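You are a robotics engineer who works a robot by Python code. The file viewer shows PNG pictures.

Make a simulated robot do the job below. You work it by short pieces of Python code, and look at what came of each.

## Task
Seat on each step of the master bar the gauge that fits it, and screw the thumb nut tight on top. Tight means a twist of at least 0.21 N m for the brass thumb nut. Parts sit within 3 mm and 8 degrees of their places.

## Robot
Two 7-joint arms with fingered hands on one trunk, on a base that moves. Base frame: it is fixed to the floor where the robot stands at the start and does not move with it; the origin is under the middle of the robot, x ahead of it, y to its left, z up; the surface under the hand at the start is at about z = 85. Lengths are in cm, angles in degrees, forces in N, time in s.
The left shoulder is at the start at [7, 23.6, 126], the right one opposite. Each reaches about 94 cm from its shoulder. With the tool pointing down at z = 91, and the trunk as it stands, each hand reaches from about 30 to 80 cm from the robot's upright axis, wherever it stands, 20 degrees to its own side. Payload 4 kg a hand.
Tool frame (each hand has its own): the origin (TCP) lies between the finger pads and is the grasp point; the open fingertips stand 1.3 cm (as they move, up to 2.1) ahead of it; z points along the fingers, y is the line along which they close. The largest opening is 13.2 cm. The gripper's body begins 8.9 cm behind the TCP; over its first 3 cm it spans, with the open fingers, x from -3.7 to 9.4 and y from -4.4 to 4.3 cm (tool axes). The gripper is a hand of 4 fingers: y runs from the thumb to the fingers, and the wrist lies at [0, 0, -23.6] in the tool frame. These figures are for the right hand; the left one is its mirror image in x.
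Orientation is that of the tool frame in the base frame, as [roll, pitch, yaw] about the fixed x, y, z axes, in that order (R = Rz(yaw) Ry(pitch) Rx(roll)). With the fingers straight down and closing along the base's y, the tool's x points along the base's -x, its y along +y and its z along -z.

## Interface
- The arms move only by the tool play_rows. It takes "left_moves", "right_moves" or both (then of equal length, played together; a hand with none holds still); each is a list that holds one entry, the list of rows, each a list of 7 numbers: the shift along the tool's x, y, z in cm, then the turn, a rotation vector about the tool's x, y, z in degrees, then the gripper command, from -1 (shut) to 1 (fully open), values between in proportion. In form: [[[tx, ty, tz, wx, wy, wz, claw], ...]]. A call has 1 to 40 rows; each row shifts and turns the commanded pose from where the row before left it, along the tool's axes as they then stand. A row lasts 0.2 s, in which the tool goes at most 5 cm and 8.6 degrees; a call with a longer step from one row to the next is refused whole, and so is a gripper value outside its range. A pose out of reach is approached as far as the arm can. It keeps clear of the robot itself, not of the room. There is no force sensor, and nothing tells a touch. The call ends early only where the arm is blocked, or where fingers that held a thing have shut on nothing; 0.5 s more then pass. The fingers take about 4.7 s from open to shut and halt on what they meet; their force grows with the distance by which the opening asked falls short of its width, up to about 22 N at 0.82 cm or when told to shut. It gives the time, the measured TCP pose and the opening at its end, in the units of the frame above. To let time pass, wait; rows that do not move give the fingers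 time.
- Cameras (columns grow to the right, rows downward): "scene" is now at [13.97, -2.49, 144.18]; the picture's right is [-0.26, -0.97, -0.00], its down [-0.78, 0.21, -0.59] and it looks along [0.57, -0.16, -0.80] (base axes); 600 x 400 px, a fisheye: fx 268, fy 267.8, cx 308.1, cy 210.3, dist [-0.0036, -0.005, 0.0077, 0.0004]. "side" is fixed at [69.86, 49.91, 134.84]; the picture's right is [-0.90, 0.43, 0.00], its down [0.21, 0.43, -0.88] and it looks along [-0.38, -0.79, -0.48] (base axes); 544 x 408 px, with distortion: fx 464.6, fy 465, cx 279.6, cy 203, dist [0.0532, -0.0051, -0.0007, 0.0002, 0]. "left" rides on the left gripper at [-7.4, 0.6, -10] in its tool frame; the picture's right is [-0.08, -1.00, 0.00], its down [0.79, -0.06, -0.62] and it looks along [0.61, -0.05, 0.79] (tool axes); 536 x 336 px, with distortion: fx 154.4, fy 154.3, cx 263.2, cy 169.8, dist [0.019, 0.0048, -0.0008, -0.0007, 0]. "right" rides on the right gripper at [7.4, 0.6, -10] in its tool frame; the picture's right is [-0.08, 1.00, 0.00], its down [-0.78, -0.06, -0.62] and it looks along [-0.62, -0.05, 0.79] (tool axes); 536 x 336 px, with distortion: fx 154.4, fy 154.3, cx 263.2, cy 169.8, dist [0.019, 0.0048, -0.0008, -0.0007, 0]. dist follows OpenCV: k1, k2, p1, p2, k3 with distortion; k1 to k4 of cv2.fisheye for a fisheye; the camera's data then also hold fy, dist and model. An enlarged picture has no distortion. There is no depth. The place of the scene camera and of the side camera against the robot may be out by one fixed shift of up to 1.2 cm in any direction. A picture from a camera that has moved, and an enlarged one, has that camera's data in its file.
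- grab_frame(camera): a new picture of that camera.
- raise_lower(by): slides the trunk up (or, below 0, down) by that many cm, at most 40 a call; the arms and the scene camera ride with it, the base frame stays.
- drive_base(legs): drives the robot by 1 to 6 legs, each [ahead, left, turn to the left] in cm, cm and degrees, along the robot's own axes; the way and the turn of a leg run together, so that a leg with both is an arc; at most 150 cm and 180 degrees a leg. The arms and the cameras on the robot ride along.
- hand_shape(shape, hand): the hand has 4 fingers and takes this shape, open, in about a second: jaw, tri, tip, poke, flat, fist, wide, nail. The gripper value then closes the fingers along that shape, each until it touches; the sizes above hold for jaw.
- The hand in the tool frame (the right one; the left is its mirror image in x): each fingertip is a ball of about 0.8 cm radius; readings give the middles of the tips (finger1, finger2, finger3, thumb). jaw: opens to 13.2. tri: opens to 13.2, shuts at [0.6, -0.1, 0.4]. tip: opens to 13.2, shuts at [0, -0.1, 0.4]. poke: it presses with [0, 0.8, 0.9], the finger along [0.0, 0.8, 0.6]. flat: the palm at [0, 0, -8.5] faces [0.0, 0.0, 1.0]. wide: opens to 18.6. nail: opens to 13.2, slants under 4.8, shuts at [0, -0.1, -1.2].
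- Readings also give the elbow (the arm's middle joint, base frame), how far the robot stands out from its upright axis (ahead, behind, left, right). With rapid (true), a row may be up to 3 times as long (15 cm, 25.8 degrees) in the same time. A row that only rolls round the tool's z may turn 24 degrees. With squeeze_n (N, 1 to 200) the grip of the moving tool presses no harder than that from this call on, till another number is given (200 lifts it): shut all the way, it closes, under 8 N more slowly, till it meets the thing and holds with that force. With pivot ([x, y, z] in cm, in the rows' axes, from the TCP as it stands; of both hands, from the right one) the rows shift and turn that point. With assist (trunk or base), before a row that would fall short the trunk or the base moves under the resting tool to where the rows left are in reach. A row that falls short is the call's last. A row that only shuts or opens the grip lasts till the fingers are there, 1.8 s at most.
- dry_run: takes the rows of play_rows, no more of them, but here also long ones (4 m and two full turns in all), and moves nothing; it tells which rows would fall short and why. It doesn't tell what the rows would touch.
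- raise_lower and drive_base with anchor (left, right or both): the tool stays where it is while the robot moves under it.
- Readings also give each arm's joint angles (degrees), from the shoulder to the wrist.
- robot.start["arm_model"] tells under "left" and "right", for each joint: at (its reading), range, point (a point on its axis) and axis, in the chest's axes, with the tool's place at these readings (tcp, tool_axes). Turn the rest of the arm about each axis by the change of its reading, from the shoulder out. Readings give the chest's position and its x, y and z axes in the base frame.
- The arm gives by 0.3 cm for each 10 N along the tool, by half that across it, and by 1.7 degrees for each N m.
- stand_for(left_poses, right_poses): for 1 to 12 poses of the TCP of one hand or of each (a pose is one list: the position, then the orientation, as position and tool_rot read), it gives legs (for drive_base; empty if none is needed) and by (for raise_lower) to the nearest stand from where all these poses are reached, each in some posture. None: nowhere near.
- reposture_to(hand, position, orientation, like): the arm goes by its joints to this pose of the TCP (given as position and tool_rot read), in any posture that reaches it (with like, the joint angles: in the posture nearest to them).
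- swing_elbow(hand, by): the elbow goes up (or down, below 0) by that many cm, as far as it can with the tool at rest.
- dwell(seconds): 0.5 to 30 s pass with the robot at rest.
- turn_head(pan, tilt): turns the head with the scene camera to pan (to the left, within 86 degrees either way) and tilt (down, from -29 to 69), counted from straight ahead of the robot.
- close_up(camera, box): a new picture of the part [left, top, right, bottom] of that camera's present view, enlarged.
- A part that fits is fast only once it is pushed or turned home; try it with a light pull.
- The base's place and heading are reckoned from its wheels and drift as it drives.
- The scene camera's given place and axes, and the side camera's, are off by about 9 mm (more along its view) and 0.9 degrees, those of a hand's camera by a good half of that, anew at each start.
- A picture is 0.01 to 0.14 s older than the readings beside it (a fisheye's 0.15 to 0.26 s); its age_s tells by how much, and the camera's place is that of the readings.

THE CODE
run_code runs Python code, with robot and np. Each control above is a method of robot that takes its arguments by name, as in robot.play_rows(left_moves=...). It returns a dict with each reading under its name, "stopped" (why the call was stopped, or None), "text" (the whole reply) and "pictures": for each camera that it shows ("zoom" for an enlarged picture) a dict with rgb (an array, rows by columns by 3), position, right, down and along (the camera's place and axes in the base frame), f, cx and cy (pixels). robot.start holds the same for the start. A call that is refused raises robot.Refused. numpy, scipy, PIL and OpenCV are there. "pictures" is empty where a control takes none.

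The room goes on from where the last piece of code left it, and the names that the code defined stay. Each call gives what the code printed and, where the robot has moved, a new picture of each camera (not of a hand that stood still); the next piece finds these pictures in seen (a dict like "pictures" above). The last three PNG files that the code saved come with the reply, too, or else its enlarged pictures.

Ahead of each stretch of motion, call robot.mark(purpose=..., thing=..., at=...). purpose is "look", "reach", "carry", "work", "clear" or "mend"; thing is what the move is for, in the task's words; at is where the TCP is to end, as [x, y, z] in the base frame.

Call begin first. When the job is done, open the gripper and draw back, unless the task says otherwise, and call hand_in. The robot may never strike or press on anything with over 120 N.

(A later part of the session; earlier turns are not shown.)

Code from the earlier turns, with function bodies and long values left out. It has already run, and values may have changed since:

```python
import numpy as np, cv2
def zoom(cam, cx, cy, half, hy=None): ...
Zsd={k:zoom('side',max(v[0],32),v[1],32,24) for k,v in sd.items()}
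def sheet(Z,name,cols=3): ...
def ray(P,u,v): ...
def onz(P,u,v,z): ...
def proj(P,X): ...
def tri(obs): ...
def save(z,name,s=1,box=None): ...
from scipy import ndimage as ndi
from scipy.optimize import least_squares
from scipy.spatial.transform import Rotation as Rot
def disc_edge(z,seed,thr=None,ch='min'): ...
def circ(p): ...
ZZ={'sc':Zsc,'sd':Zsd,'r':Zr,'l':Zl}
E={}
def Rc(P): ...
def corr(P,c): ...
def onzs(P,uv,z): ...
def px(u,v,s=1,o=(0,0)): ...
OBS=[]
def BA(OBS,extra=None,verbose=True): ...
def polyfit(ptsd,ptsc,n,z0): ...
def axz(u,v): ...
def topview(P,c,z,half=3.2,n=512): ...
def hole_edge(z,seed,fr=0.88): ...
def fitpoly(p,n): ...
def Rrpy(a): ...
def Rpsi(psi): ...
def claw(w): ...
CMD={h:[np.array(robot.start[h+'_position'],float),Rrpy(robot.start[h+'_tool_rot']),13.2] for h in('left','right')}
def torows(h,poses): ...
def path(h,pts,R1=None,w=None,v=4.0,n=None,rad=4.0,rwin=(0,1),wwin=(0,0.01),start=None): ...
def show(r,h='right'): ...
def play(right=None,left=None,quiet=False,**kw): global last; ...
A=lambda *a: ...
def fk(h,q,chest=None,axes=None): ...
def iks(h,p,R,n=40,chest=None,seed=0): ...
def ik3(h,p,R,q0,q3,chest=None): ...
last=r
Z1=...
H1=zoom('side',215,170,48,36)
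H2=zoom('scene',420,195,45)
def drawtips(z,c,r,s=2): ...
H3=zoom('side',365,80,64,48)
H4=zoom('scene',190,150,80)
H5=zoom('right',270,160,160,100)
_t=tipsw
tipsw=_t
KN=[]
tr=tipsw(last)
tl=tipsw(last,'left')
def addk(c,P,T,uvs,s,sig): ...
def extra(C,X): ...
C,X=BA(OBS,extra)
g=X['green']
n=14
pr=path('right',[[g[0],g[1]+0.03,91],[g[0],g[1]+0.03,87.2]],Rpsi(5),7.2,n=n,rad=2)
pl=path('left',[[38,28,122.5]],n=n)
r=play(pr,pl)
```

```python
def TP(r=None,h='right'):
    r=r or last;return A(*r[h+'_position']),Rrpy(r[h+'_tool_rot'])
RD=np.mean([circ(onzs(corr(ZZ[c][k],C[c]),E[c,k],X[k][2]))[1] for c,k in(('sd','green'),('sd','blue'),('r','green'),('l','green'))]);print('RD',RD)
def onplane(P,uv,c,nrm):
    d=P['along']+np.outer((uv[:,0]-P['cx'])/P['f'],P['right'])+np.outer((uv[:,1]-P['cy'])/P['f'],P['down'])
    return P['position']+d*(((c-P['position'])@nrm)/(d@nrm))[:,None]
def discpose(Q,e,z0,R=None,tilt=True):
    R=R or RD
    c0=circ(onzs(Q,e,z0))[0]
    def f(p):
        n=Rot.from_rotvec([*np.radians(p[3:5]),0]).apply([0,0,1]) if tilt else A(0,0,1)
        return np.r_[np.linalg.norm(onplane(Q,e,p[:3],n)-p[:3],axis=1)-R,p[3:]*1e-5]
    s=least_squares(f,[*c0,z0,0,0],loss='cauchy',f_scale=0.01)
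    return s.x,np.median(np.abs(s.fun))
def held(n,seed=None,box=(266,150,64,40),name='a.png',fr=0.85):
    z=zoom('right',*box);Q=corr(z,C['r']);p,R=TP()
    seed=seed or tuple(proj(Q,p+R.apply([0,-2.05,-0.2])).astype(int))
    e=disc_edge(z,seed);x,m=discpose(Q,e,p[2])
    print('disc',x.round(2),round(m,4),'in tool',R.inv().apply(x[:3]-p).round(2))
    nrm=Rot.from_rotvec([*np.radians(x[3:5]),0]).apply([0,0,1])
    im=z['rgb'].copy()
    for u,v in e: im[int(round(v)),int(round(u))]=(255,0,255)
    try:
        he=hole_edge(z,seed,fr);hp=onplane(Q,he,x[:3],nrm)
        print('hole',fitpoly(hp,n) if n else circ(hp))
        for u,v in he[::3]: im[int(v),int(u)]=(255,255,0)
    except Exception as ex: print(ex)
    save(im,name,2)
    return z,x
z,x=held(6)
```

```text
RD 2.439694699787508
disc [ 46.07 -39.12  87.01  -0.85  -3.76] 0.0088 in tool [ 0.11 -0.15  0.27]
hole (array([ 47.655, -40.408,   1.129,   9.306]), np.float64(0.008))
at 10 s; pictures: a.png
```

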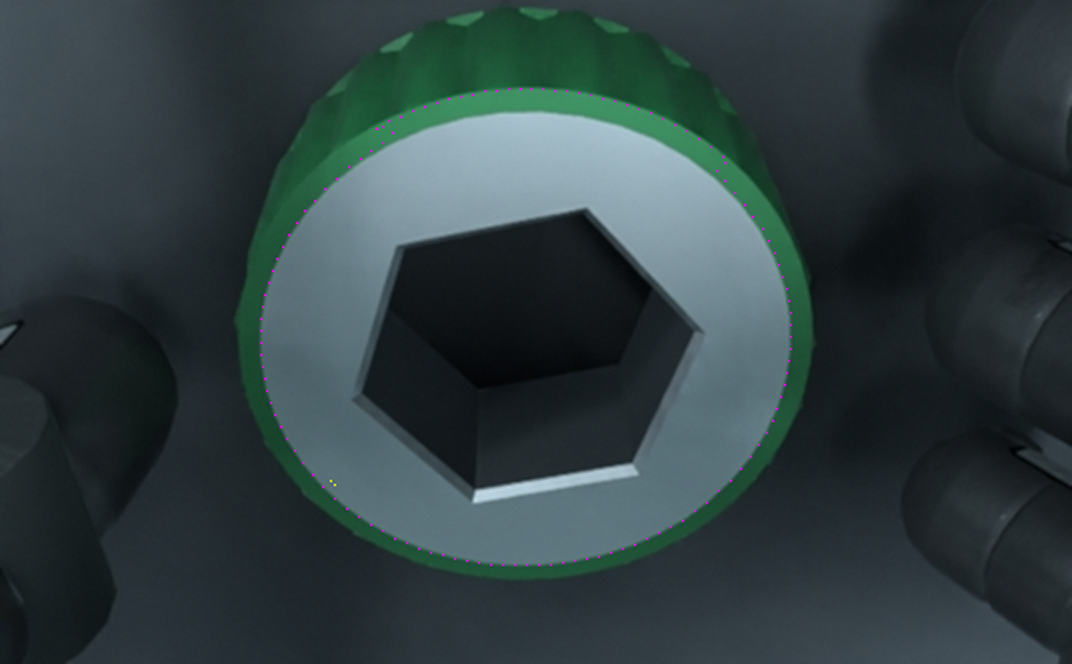

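```python
def frame_(x): return Rot.from_rotvec([*np.radians(x[3:5]),0])
def samp(g,uv): return ndi.map_coordinates(g,[uv[...,1],uv[...,0]],order=1,mode='nearest')
def rim_edges(Q,x,R,span=0.35,col=None):
    im=ndi.gaussian_filter(Q['rgb'].astype(float),(0.7,0.7,0));g=im.min(2);sat=1-g/(im.max(2)+1)
    rr=np.arange(R-span,R+span,0.005);out=[]
    for a in np.radians(np.arange(0,360,3)):
        uv=proj(Q,x[:3]+frame_(x).apply(np.outer(rr,[np.cos(a),np.sin(a),0])))
        if uv.min()<1 or uv[:,0].max()>g.shape[1]-2 or uv[:,1].max()>g.shape[0]-2: continue
        v=samp(g,uv);s=samp(sat,uv);d=-ndi.gaussian_filter1d(v,3,order=1);i=d.argmax()
        if 16<i<len(rr)-17 and s[i+16]>s[i-16]+0.15 and v[i-16]-v[i+16]>20:
            w=np.clip(d[i-12:i+13]-0.3*d[i],0,None);out.append((uv[i-12:i+13]*w[:,None]).sum(0)/w.sum())
    return np.array(out)
def hole_edges(Q,x,r0=2.1,r1=0.5,thr=0.6):
    g=ndi.gaussian_filter(Q['rgb'].astype(float).mean(2),0.7);rr=np.arange(r0,r1,-0.005);out=[]
    for a in np.radians(np.arange(0,360,2)):
        uv=proj(Q,x[:3]+frame_(x).apply(np.outer(rr,[np.cos(a),np.sin(a),0])))
        d=np.abs(ndi.gaussian_filter1d(samp(g,uv),2,order=1))
        pk=np.where((d[1:-1]>thr)&(d[1:-1]>=d[:-2])&(d[1:-1]>=d[2:]))[0]
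        if len(pk): out.append(uv[pk[0]+1])
    return np.array(out)
def gauge(z,c,x0,n,name='a.png',tilt=True):
    Q=corr(z,C[c]) if isinstance(c,str) else corr(z,c);x=np.r_[x0,0,0][:5]
    for sp,tl_ in((0.5,False),(0.25,tilt),(0.2,tilt)):
        e=rim_edges(Q,x,RD,sp);x,m=discpose(Q,e,x[2],tilt=tl_)
    p,R=TP();nrm=frame_(x).apply([0,0,1])
    print('disc',x.round(2),len(e),round(m,4),'in tool',R.inv().apply(x[:3]-p).round(2))
    he=hole_edges(Q,x);hp=onplane(Q,he,x[:3],nrm);h=fitpoly(hp,n) if n else circ(hp);print('hole',h)
    im=z['rgb'].copy()
    for u,v in e: im[int(round(v)),int(round(u))]=(255,0,255)
    for u,v in he:
        if 0<=v<im.shape[0]-1 and 0<=u<im.shape[1]-1: im[int(round(v)),int(round(u))]=(255,255,0)
    if name: save(im,name,2)
    return x,(h[0][3] if n else 0)
x,a=gauge(z,'r',X['green'],6)
for k,n in(('green',6),('red',4),('blue',0)): gauge(Zsd[k],'sd',X[k],n,None)
b={k:X[k] for k in('bpp','bpm','bmp','bmm')}
d=b['bpp']+b['bpm']-b['bmp']-b['bmm'];e_=b['bpp']+b['bmp']-b['bpm']-b['bmm'];print(np.degrees(np.arctan2(d[1],d[0])),np.degrees(np.arctan2(e_[1],e_[0]))-90)
```

```text
disc [ 46.24 -39.14  86.95   0.09  -0.28] 120 0.0013 in tool [-0.05 -0.19  0.33]
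hole (array([ 46.24 , -39.14 ,   2.914,  41.923]), np.float64(0.017))
disc [ 46.32 -38.7   87.23  -0.01   0.02] 120 0.0019 in tool [-0.17  0.25  0.05]
hole (array([ 46.303, -38.683,   2.896,  41.964]), np.float64(0.058))
disc [61.52  1.15 87.23 -0.12  0.07] 120 0.0011 in tool [-18.79  38.62  -0.01]
hole (array([61.525,  1.155,  2.028, 30.234]), np.float64(0.016))
disc [ 62.91 -11.33  87.24   0.     0.01] 120 0.0014 in tool [-19.08  26.06  -0.03]
hole (array([ 62.90522181, -11.32138013]), np.float64(0.9163662223439792), np.float64(0.034505049210056156))
9.850423522095104 9.815383313841167
at 10 s; pictures: a.png
```

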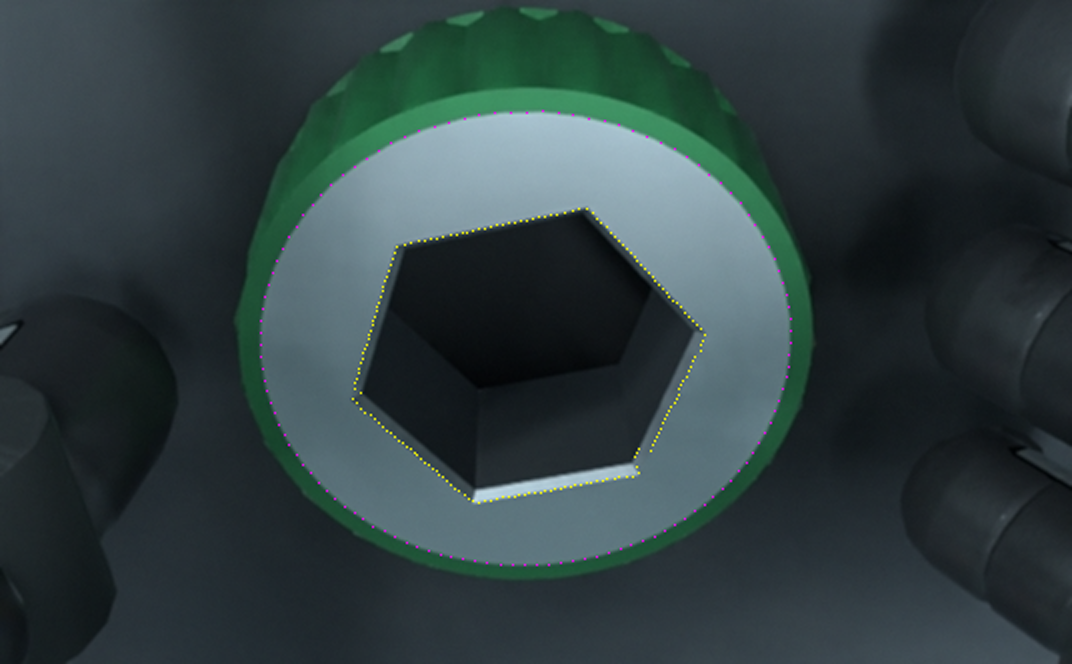

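```python
RD=2.449
def hold(w,n=1,h='right',at=None):
    p,R,_=at or CMD[h];return [(p.copy(),R,w)]*n
pr=path('right',[CMD['right'][0]+A(0.05,-0.1,-0.65)],w=6.2,n=3)
r=play(pr+hold(0,1,at=pr[-1]),squeeze_n=12)
z=zoom('right',266,156,70,44);p,R=TP();x,a=gauge(z,'r',p+A(0,0,0.3),6)
```

```text
t 12.7 stopped None pos [46.35, -39.09, 86.6] cmd [ 46.28 -39.1   86.55] rot [-180.0, -0.2, -175.0] cmd [ 180.    0. -175.] w 4.29
  tips [[2.34, 2.3, 0.5], [-0.04, 3.23, 0.46], [-2.32, 2.22, 0.41], [0.02, -3.53, 0.3]] q [103.6, 64.3, -122.9, 106.8, -68.6, -0.2, 35.8] chest [0.41, -0.12, 125.84] [-0.25, -0.12, -0.2]
disc [ 46.17 -39.14  86.92   0.06  -0.25] 120 0.0012 in tool [ 0.18 -0.04 -0.32]
hole (array([ 46.177, -39.144,   2.921,  42.219]), np.float64(0.026))
at 13 s; pictures: scene, right, side, a.png
```

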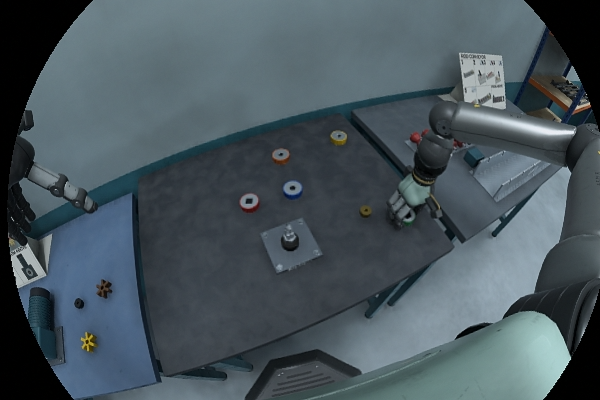

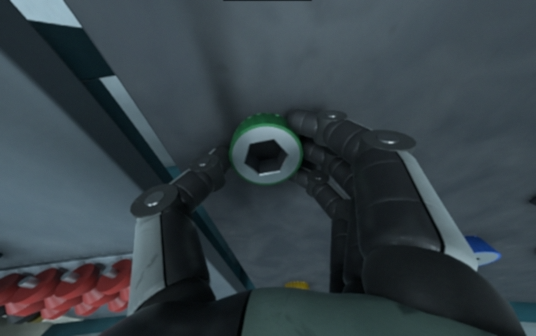

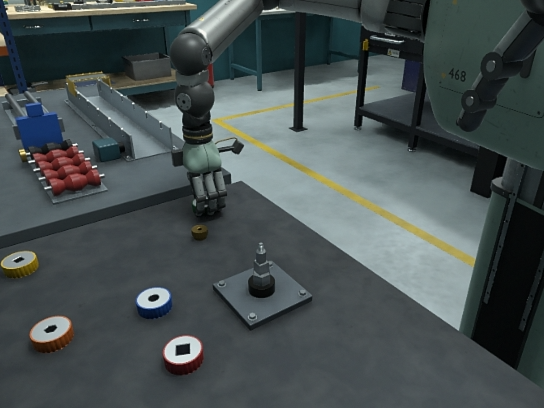

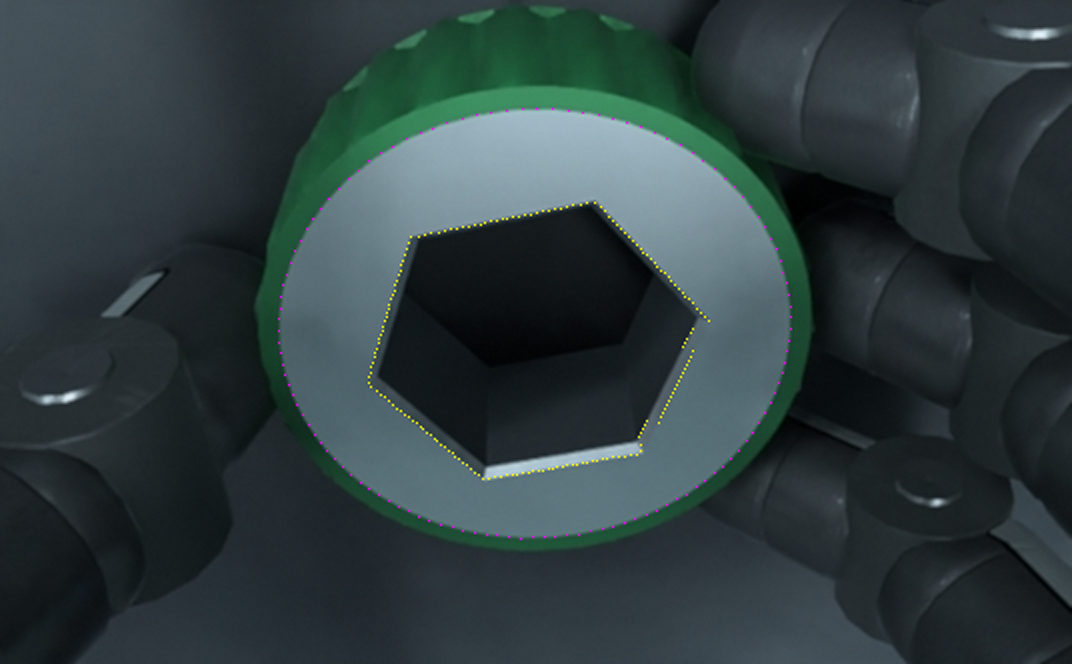

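```python
BAR=X['stud'].copy()
robot.mark(purpose='carry',thing='green gauge to the hexagonal step of the master bar',at=[float(BAR[0]),float(BAR[1]),89.7])
p=CMD['right'][0]
pr=path('right',[[p[0],p[1],99.5],[BAR[0],BAR[1],99.5],[BAR[0],BAR[1],95.9]],Rpsi(32.6),v=3.2,rad=5,rwin=(0.1,0.85))
print(robot.dry_run(right_moves=[torows('right',pr)])['text'][:60])
r=play(pr)
z=zoom('right',266,156,70,44);p,R=TP();x,a=gauge(z,'r',p+A(0,0,0.3),6)
s1=zoom('side',262,255,56,42);save(s1,'b.png',2)
```

```text
every row is in reach
right fingertips at the last pose, as 
t 18.1 stopped None pos [46.17, -7.21, 96.01] cmd [46.3  -7.11 95.9 ] rot [179.9, 0.0, -147.2] cmd [ 180.     0.  -147.4] w 4.23
  tips [[2.34, 2.3, 0.5], [-0.04, 3.23, 0.46], [-2.29, 2.11, 0.54], [0.02, -3.53, 0.3]] q [112.1, 20.6, -114.7, 112.3, -66.9, 12.9, 57.2] chest [0.41, 0.25, 125.95] [-0.25, -0.12, -0.2]
disc [46.06 -7.3  96.4   0.05 -0.43] 120 0.0014 in tool [ 0.14 -0.02 -0.39]
hole (array([46.063, -7.297,  2.924,  9.71 ]), np.float64(0.004))
at 18 s; pictures: scene, right, side, a.png, b.png
```

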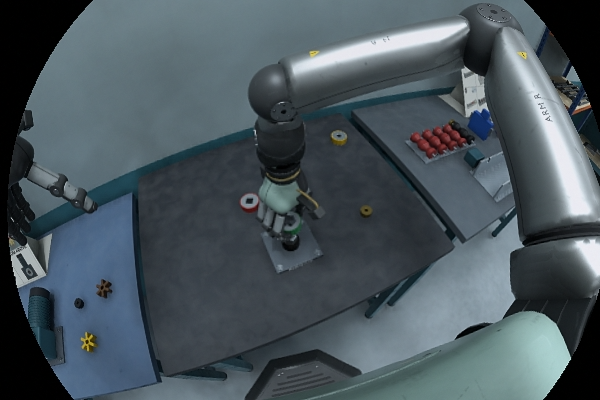

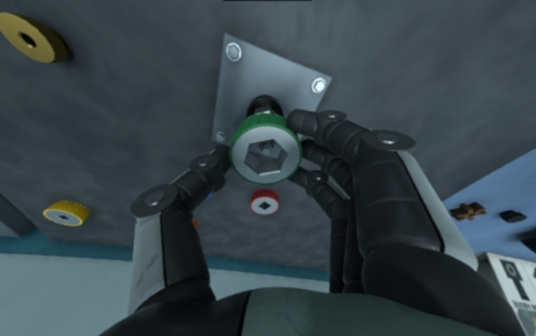

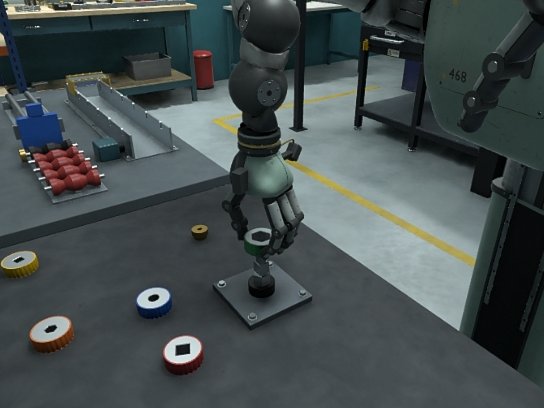

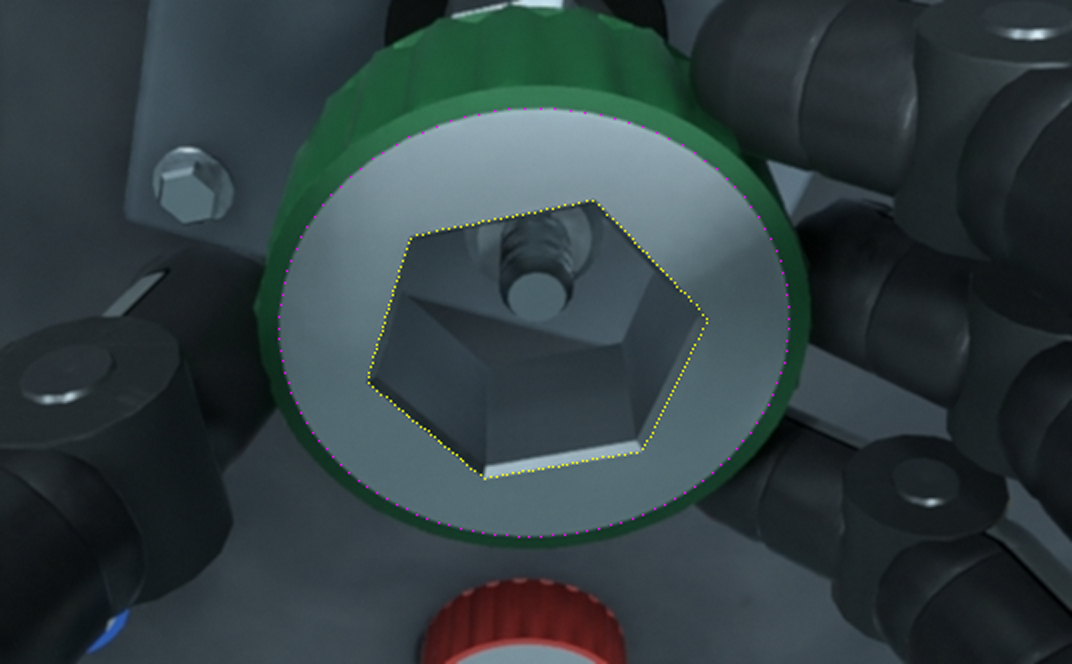

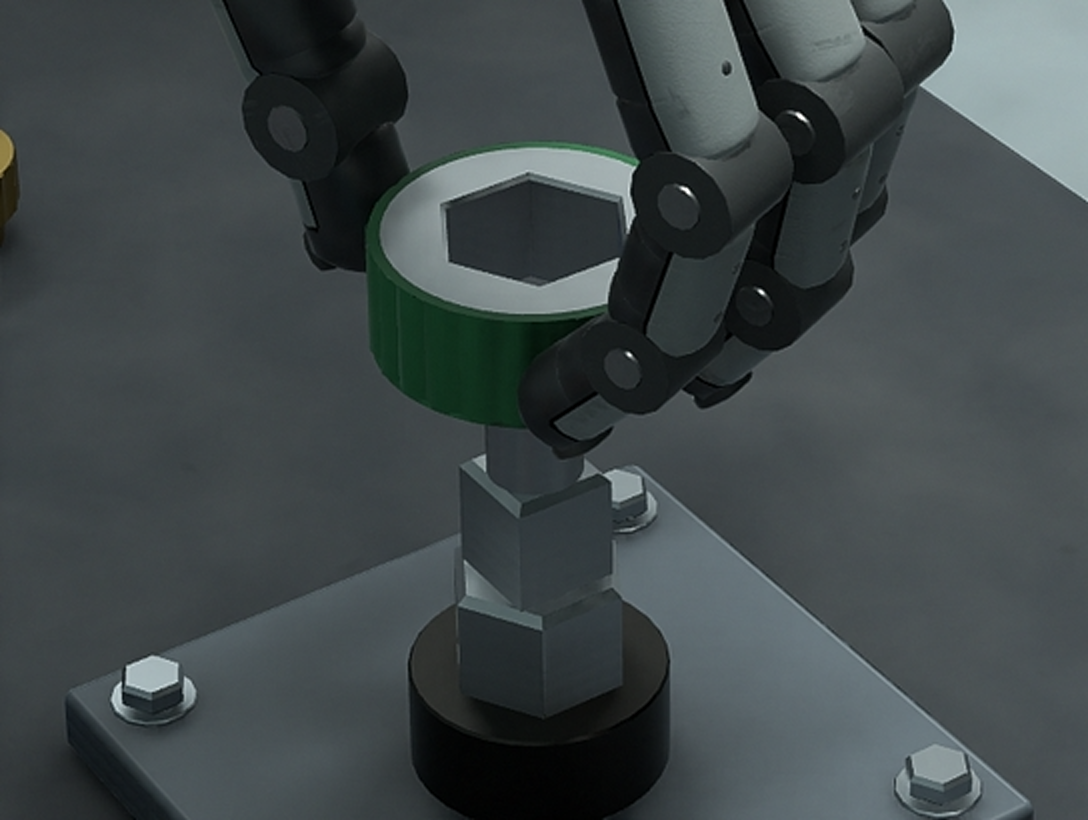

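```python
def rawuv(cam,Xw):
    P=robot.grab_frame(camera=cam)['pictures'][cam];c={'right':'r','left':'l','side':'sd','scene':'sc'}[cam];Q=corr(P,C[c])
    v=Rc(Q).T@(A(*Xw)-Q['position']);xy=v[:2]/v[2];r_=np.linalg.norm(xy);k=P['dist']
    if P['model']=='fisheye':
        th=np.arctan(r_);xy=xy/r_*th*(1+k[0]*th**2+k[1]*th**4+k[2]*th**6)
    else: xy=xy*(1+k[0]*r_**2+k[1]*r_**4)
    return xy*P['f']+[P['cx'],P['cy']],P['rgb'].shape
def zoomat(cam,Xw,hx,hy=None):
    uv,sh=rawuv(cam,Xw);hy=hy or (hx if cam=='scene' else hx*sh[0]/sh[1])
    return zoom(cam,float(np.clip(uv[0],hx,sh[1]-hx)),float(np.clip(uv[1],hy,sh[0]-hy)),hx,hy)
ZB={k:zoomat('right',X[k],32) for k in('bmm','bmp','bpm','stud')}
ims=[]
for k,zz in ZB.items():
    uv=proj(corr(zz,C['r']),X[k]);print(k,uv.round(1));ims.append({'rgb':cv2.resize(zz['rgb'][66:266,168:368],None,fx=3,fy=3,interpolation=cv2.INTER_CUBIC)})
sheet(ims,'a.png',2)
xs,_=gauge(s1,'sd',BAR+A(0,0,1.1),6,'b.png')
sc1=zoomat('scene',BAR,20);save(sc1,'c.png',2)
```

```text
bmm [267.4 162.7]
bmp [267.7 164.6]
bpm [266.7 165.3]
stud [268.2 165.9]
disc [46.17 -7.27 96.45 -0.28 -0.14] 84 0.0024 in tool [ 0.03 -0.05 -0.44]
hole (array([46.148, -7.254,  2.948,  9.497]), np.float64(0.163))
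at 18 s; pictures: a.png, b.png, c.png
```

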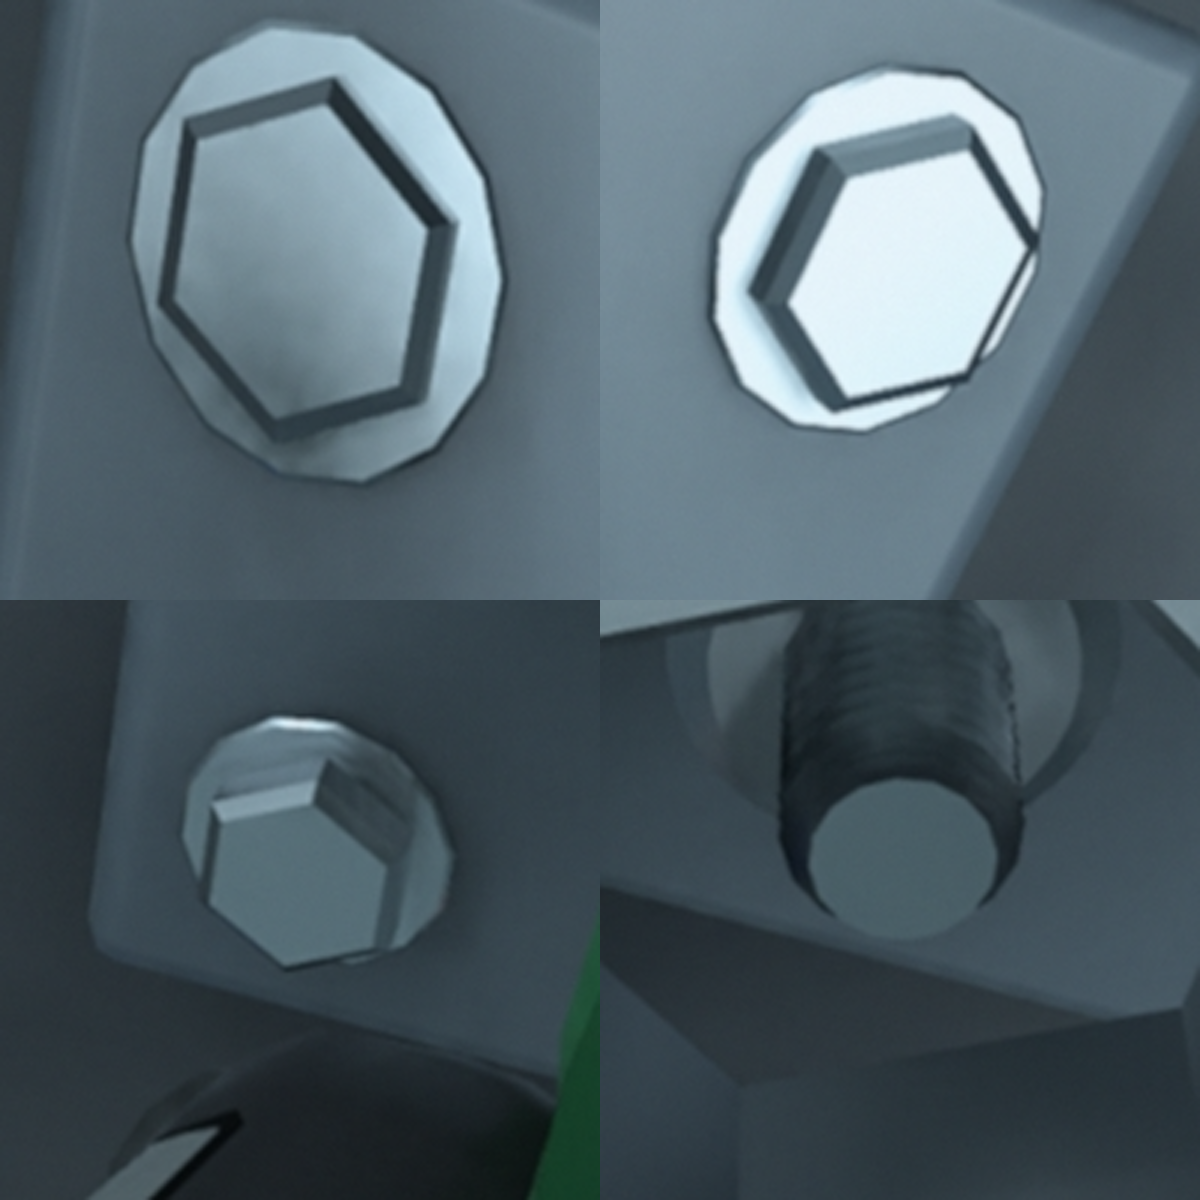

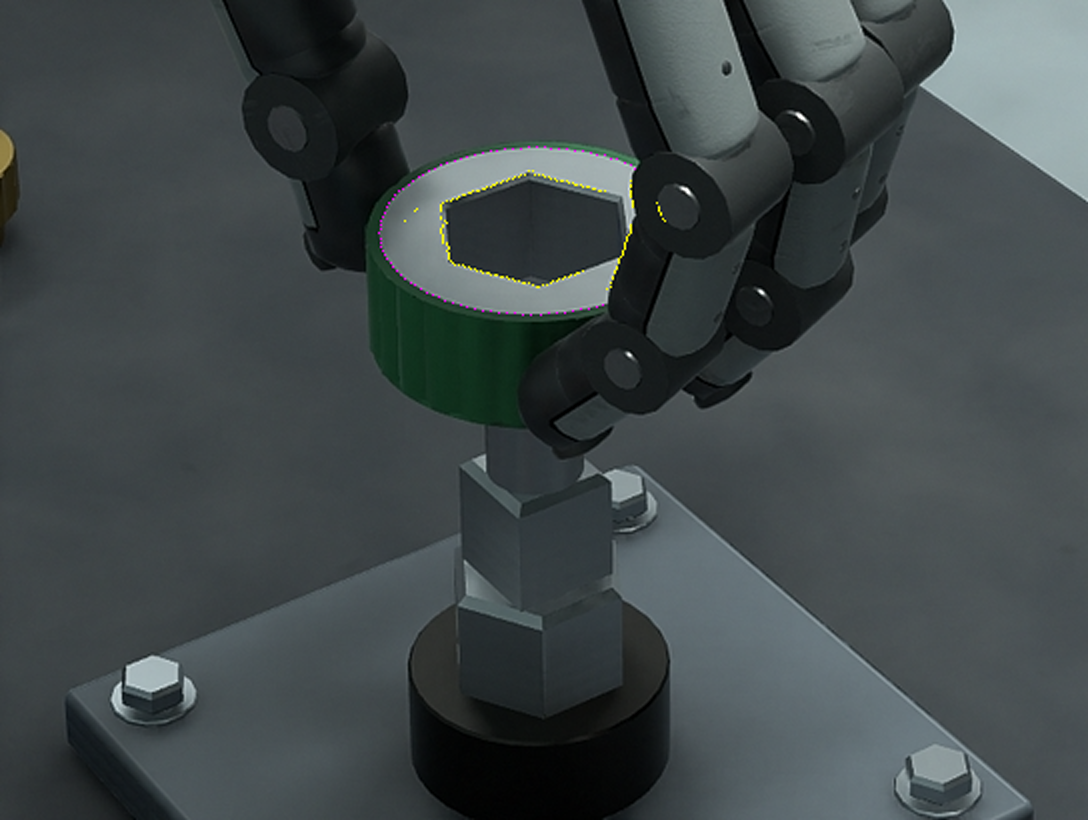

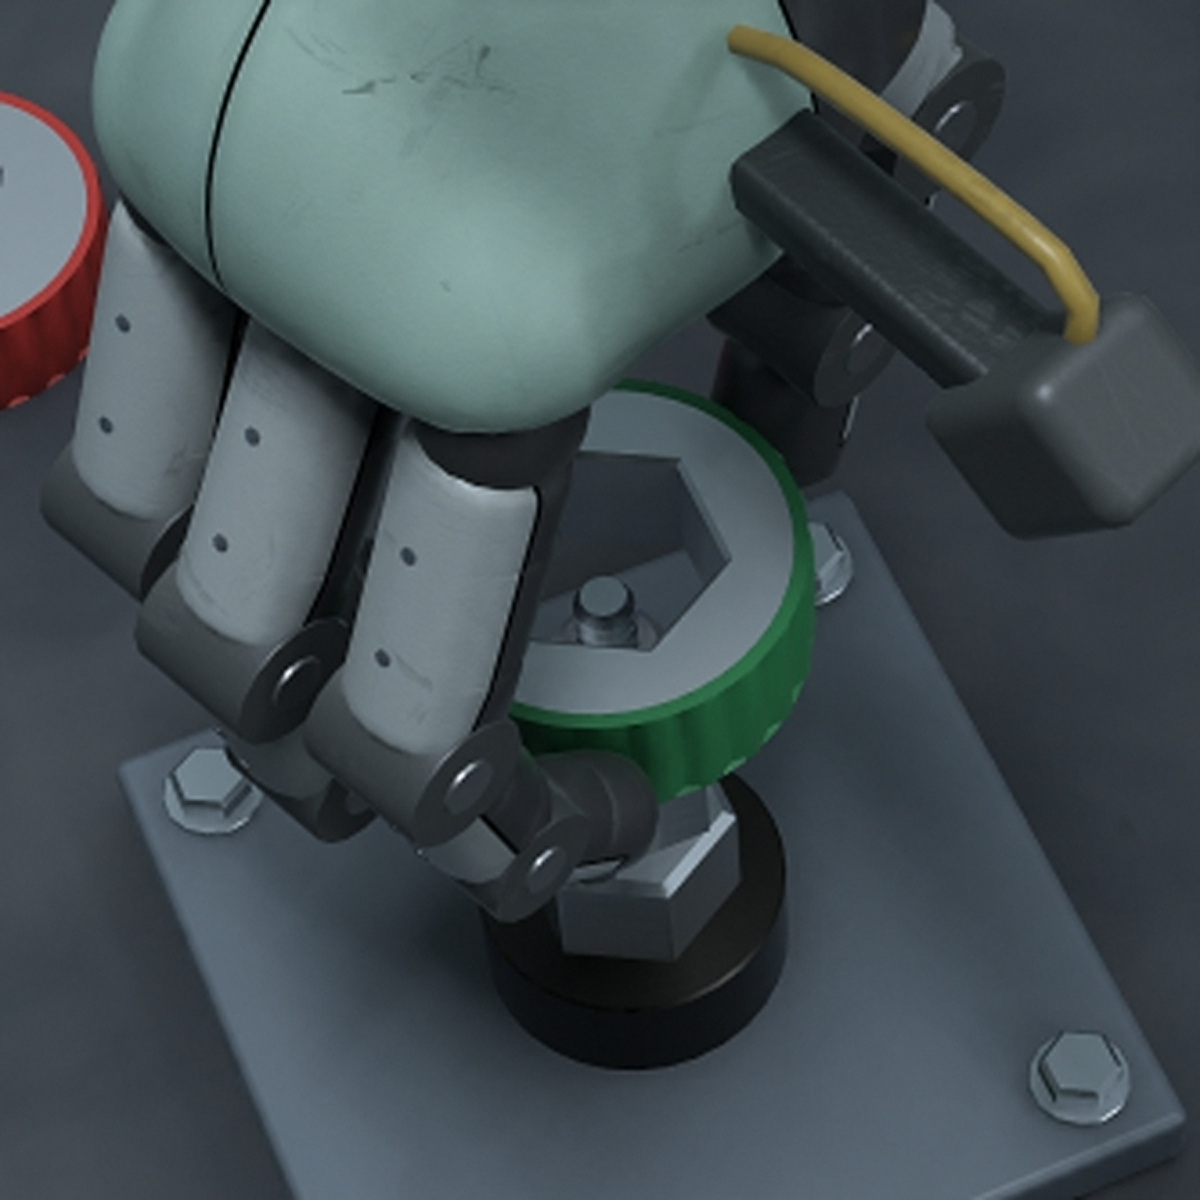

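```python
def pnp(obs,c0,sp=0.2,sr=0.2):
    def f(c):
        out=[]
        for P,Xw,uv in obs:
            Q=corr(P,c);out+=list((proj(Q,Xw)-uv)/P['f']*((Xw-Q['position'])@Q['along'])/0.015)
        return np.r_[out,(c-c0)[:3]/sp,(c-c0)[3:]/sr]
    s=least_squares(f,c0);print('pnp',(s.x-c0).round(2),s.fun[:-6].round(1));return s.x
uvs={'bmm':(301,262),'bmp':(308,275),'bpm':(297,887-600),'stud':(303,859-600)}
ob=[(ZB[k],X[k],px(*uv,3,(168,66))) for k,uv in uvs.items()]
zr=zoomat('right',X['red'],40);xr,_=gauge(zr,'r',X['red'],4,None);ob.append((zr,X['red'],proj(corr(zr,C['r']),xr[:3])))
cr=pnp(ob,C['r'])
x,a=gauge(z,cr,p+A(0,0,0.3),6,None)
cs=pnp([(sc1,X['stud'],px(603,596,2)),(sc1,X['bmm'],px(1082,1060,2)),(sc1,X['bpp'],px(209,772,2))],C['sc'])
x3,_=gauge(sc1,cs,x[:3],6,None)
print(tri([(Q,*proj(Q,xx[:3])) for Q,xx in((corr(z,cr),x),(corr(s1,C['sd']),xs),(corr(sc1,cs),x3))]),BAR)
```

```text
disc [61.31  0.84 87.11  0.27 -0.25] 120 0.0016 in tool [-17.09  -1.45   8.9 ]
hole (array([61.228,  0.789,  1.844, 30.396]), np.float64(0.035))
pnp [-0.02  0.12  0.02  0.07  0.05 -0.03] [ 0.3  0.1 -1.4 -0.2 -0.  -2.5  0.4  1.8  0.7  0.9]
disc [46.15 -7.26 96.45  0.03 -0.36] 120 0.0014 in tool [ 0.04 -0.04 -0.44]
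hole (array([46.155, -7.262,  2.924,  9.749]), np.float64(0.004))
pnp [ 0.05 -0.26  0.08 -0.3  -0.05  0.03] [ 0.6 -1.6 -0.8  0.4  0.3  1.1]
disc [46.26 -7.12 96.33 -0.18 -0.14] 68 0.0018 in tool [-0.13  0.02 -0.32]
hole (array([46.255, -7.163,  2.882,  9.1  ]), np.float64(0.254))
(array([46.18473247, -7.19500681, 96.44773411]), [np.float64(0.06627000440653866), np.float64(0.03977458206778326), np.float64(0.08314065129170396)]) [46.29699193 -7.1098982  95.20531252]
at 18 s; pictures: 065_zoom.png
```

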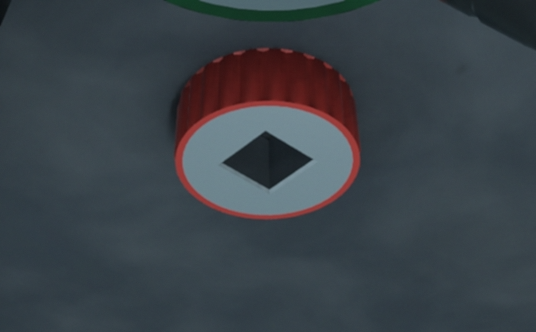

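```python
p=CMD['right'][0]
r=play(path('right',[p+A(0.12,0.12,-1.5),p+A(0.12,0.12,-4.15)],Rpsi(32.7),v=1.0,rad=1))
z=zoom('right',266,156,70,44);p,R=TP();x,a=gauge(z,cr,p+A(0,0,0.4),6)
s1=zoom('side',262,268,56,42);xs,_=gauge(s1,'sd',x[:3],6,'b.png')
print('stud predicted',(proj(corr(z,cr),BAR)+.5)*2-.5)
```

```text
t 19.9 stopped None pos [46.39, -6.84, 91.87] cmd [46.42 -6.99 91.75] rot [179.9, 0.0, -147.4] cmd [ 180.     0.  -147.3] w 4.23
  tips [[2.34, 2.3, 0.5], [-0.04, 3.23, 0.46], [-2.29, 2.11, 0.54], [0.02, -3.53, 0.3]] q [107.4, 19.2, -116.8, 110.1, -64.9, 8.3, 56.3] chest [0.41, 0.26, 125.95] [-0.25, -0.12, -0.2]
disc [46.5  -6.89 92.4  -0.1  -0.31] 112 0.0012 in tool [-0.07 -0.1  -0.53]
hole (array([46.523, -6.879,  2.946,  9.651]), np.float64(0.154))
disc [46.36 -7.03 92.32 -0.39 -0.06] 71 0.0019 in tool [ 0.13 -0.15 -0.45]
hole (array([46.238, -7.088,  3.164, 11.491]), np.float64(0.185))
stud predicted [529.14760699 527.72358477]
at 20 s; pictures: scene, right, side, a.png, b.png
```

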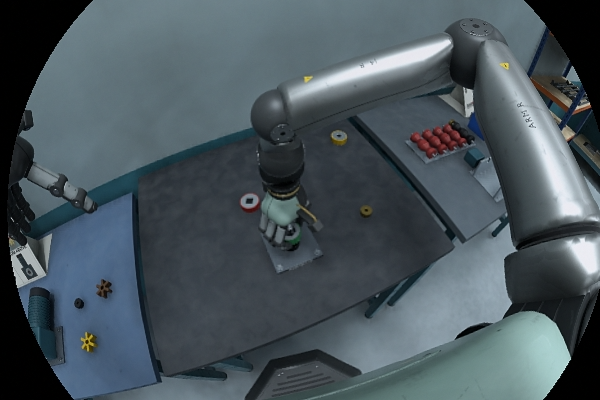

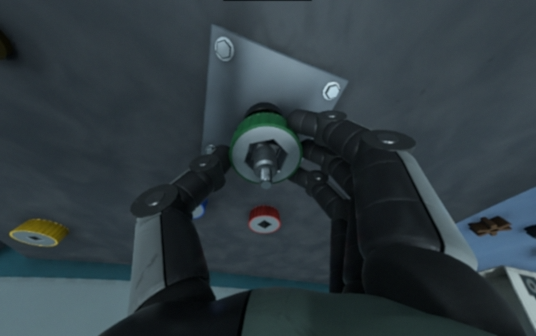

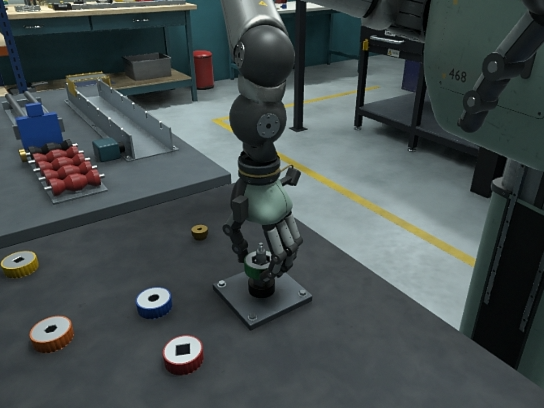

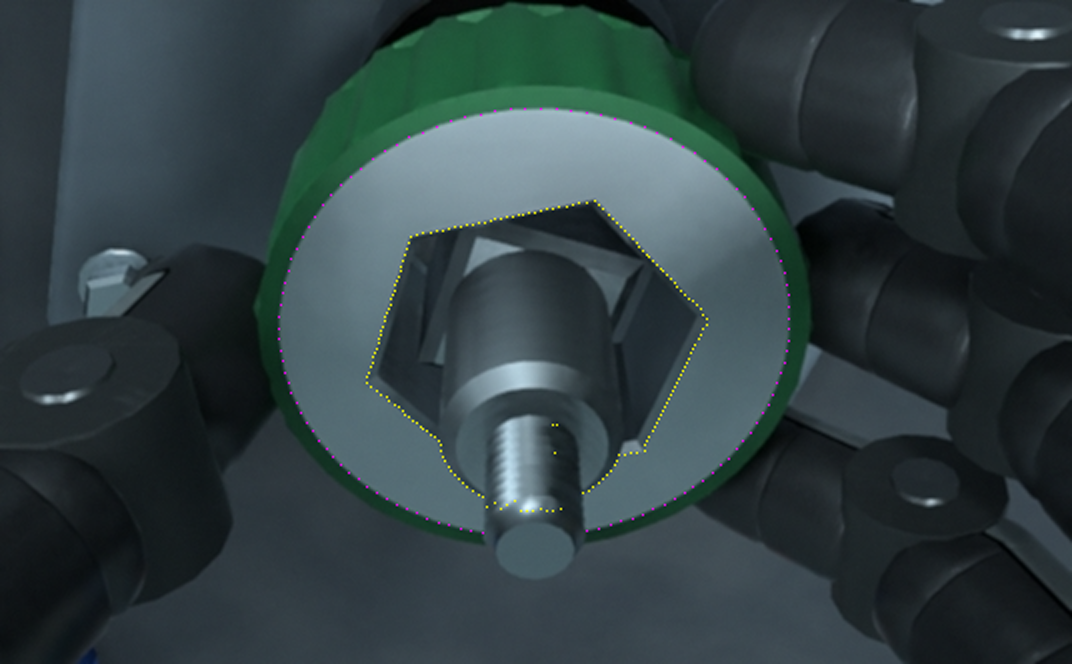

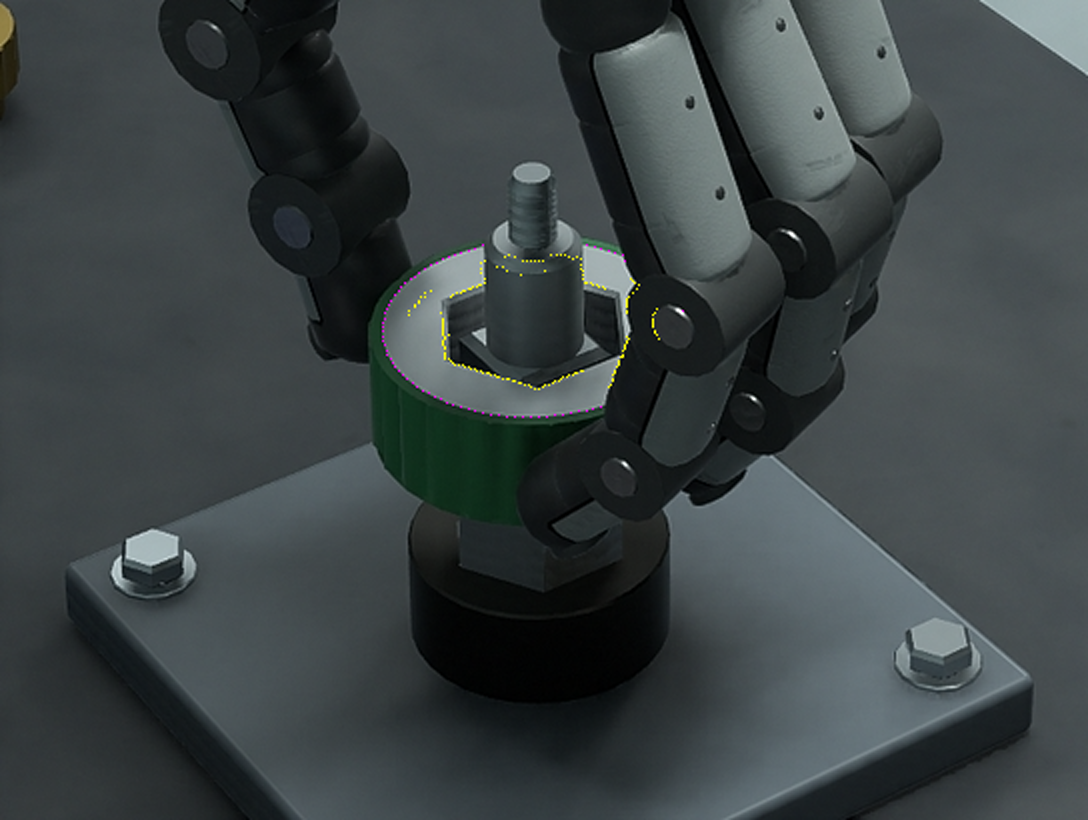

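```python
p=CMD['right'][0]
r=play(path('right',[p+A(-0.05,-0.06,-0.3),p+A(-0.05,-0.06,-2.42)],v=0.5,rad=0.2))
z=zoom('right',266,156,70,44);p,R=TP();x,a=gauge(z,cr,p+A(0,0,0.4),6)
s1=zoom('side',262,268,56,42);xs,_=gauge(s1,'sd',x[:3],6,'b.png')
```

```text
t 21.7 stopped None pos [46.32, -7.03, 89.56] cmd [46.37 -7.05 89.33] rot [179.9, 0.0, -147.3] cmd [ 180.     0.  -147.3] w 4.23
  tips [[2.34, 2.3, 0.5], [-0.04, 3.23, 0.46], [-2.29, 2.11, 0.54], [0.02, -3.53, 0.3]] q [105.3, 18.5, -118.8, 109.3, -62.8, 6.0, 55.9] chest [0.41, 0.26, 126.0] [-0.25, -0.12, -0.2]
disc [46.09 -7.03 89.97  0.22 -0.14] 100 0.0014 in tool [ 0.19  0.13 -0.4 ]
hole (array([46.09 , -7.022,  2.917, 10.092]), np.float64(0.277))
disc [46.36 -6.83 90.26  0.02  0.13] 63 0.0019 in tool [-0.14  0.15 -0.7 ]
hole (array([46.195, -6.919,  3.245, 15.074]), np.float64(0.243))
at 22 s; pictures: scene, right, side, a.png, b.png
```

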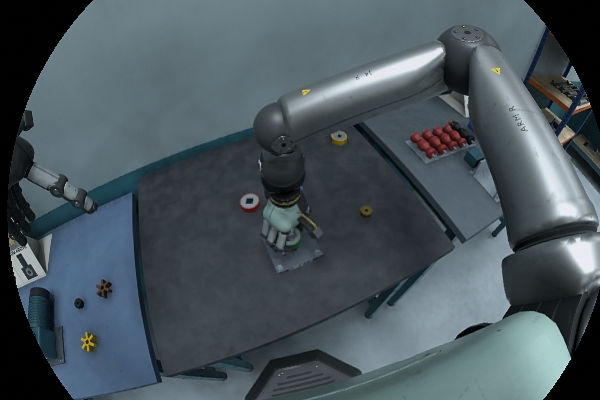

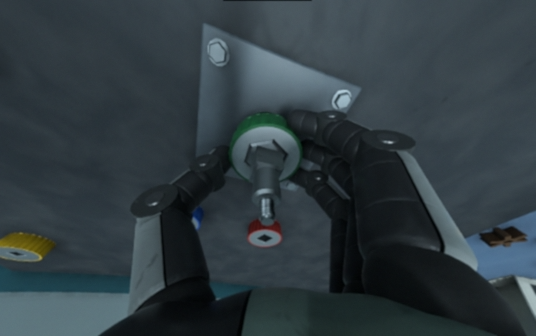

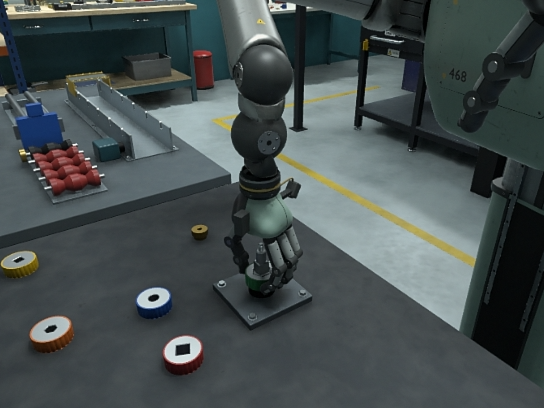

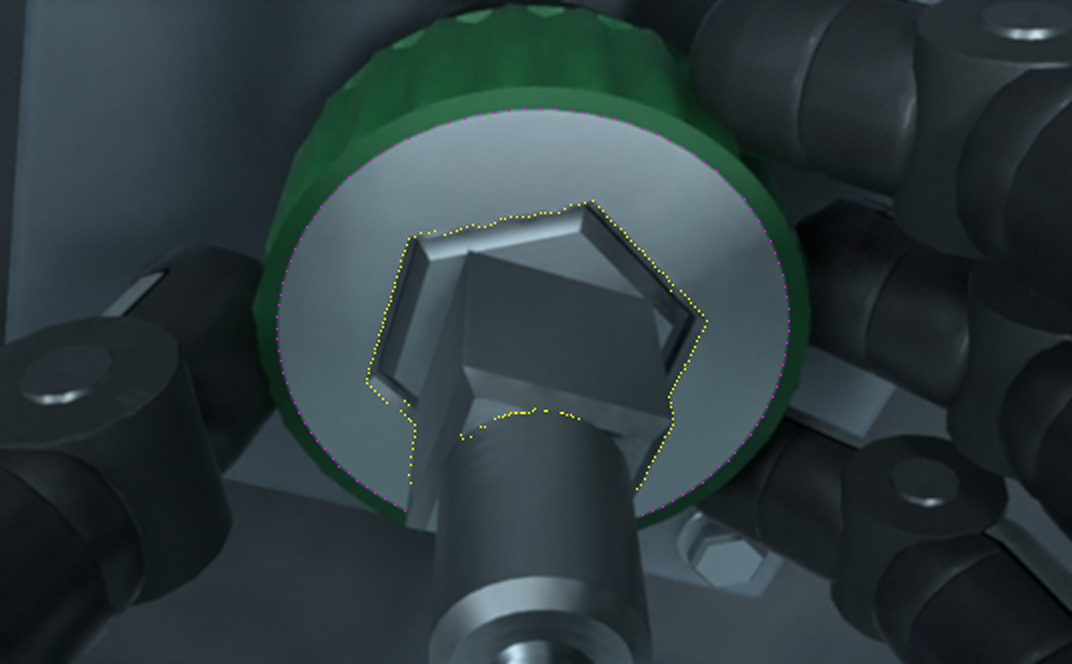

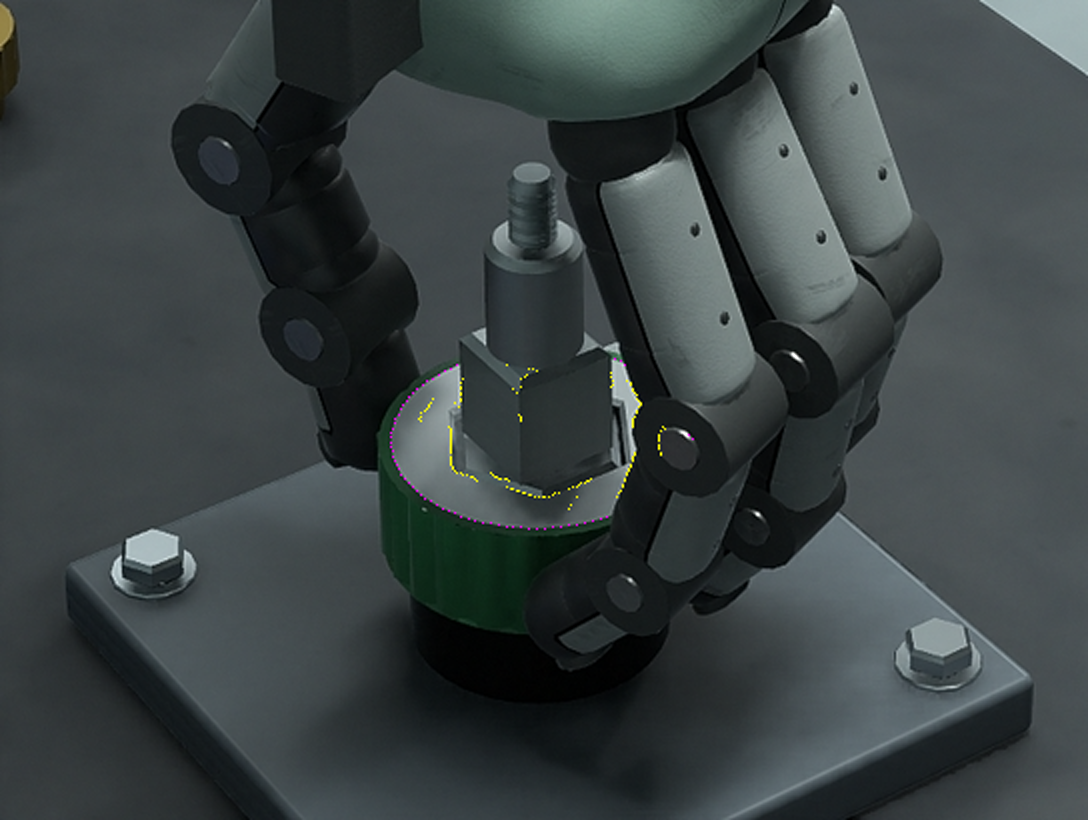

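```python
p=CMD['right'][0];SEAT=p.copy()
robot.mark(purpose='clear',thing='green gauge',at=[float(p[0]),float(p[1]),98.0])
r=play(hold(7.2,1),quiet=True);print(r['right_grip_width'],r['right_fingertips'])
if r['right_grip_width']>6.3:
    g=X['red']
    robot.mark(purpose='reach',thing='red gauge with the square hole',at=[float(g[0]),float(g[1]),86.55])
    pr=path('right',[[p[0],p[1],99.5],[g[0],g[1],98],[g[0]-0.03,g[1]-0.02,86.55]],Rpsi(8),v=3.0,rad=4,rwin=(0.25,0.85))
    print(robot.dry_run(right_moves=[torows('right',pr)])['text'][:30])
    r=play(pr)
    z=zoom('right',266,156,70,44);p,R=TP();x,a=gauge(z,cr,p+A(0,0,0.4),4)
    s1=zoom('side',262,268,48,36);save(s1,'b.png',2)
```

```text
7.37 [[2.36, 4.45, 0.53], [-0.07, 4.41, 0.48], [-2.3, 4.47, 0.44], [0.0, -4.76, 0.5]]
every row is in reach
right fi
t 27.1 stopped None pos [61.59, 0.92, 86.55] cmd [61.47  0.94 86.55] rot [-179.9, 0.1, -171.9] cmd [ 180.    0. -172.] w 7.24
  tips [[2.36, 4.45, 0.53], [-0.07, 4.41, 0.48], [-2.3, 4.47, 0.44], [0.07, -4.59, 0.4]] q [95.6, -4.7, -121.9, 57.7, -64.6, 21.3, 57.7] chest [0.37, 0.17, 125.84] [-0.25, -0.12, -0.2]
disc [61.58  1.13 86.88  0.13 -0.22] 120 0.0012 in tool [-0.02  0.21 -0.33]
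hole (array([61.585,  1.128,  2.016, 30.257]), np.float64(0.021))
at 27 s; pictures: scene, right, side, a.png, b.png
```

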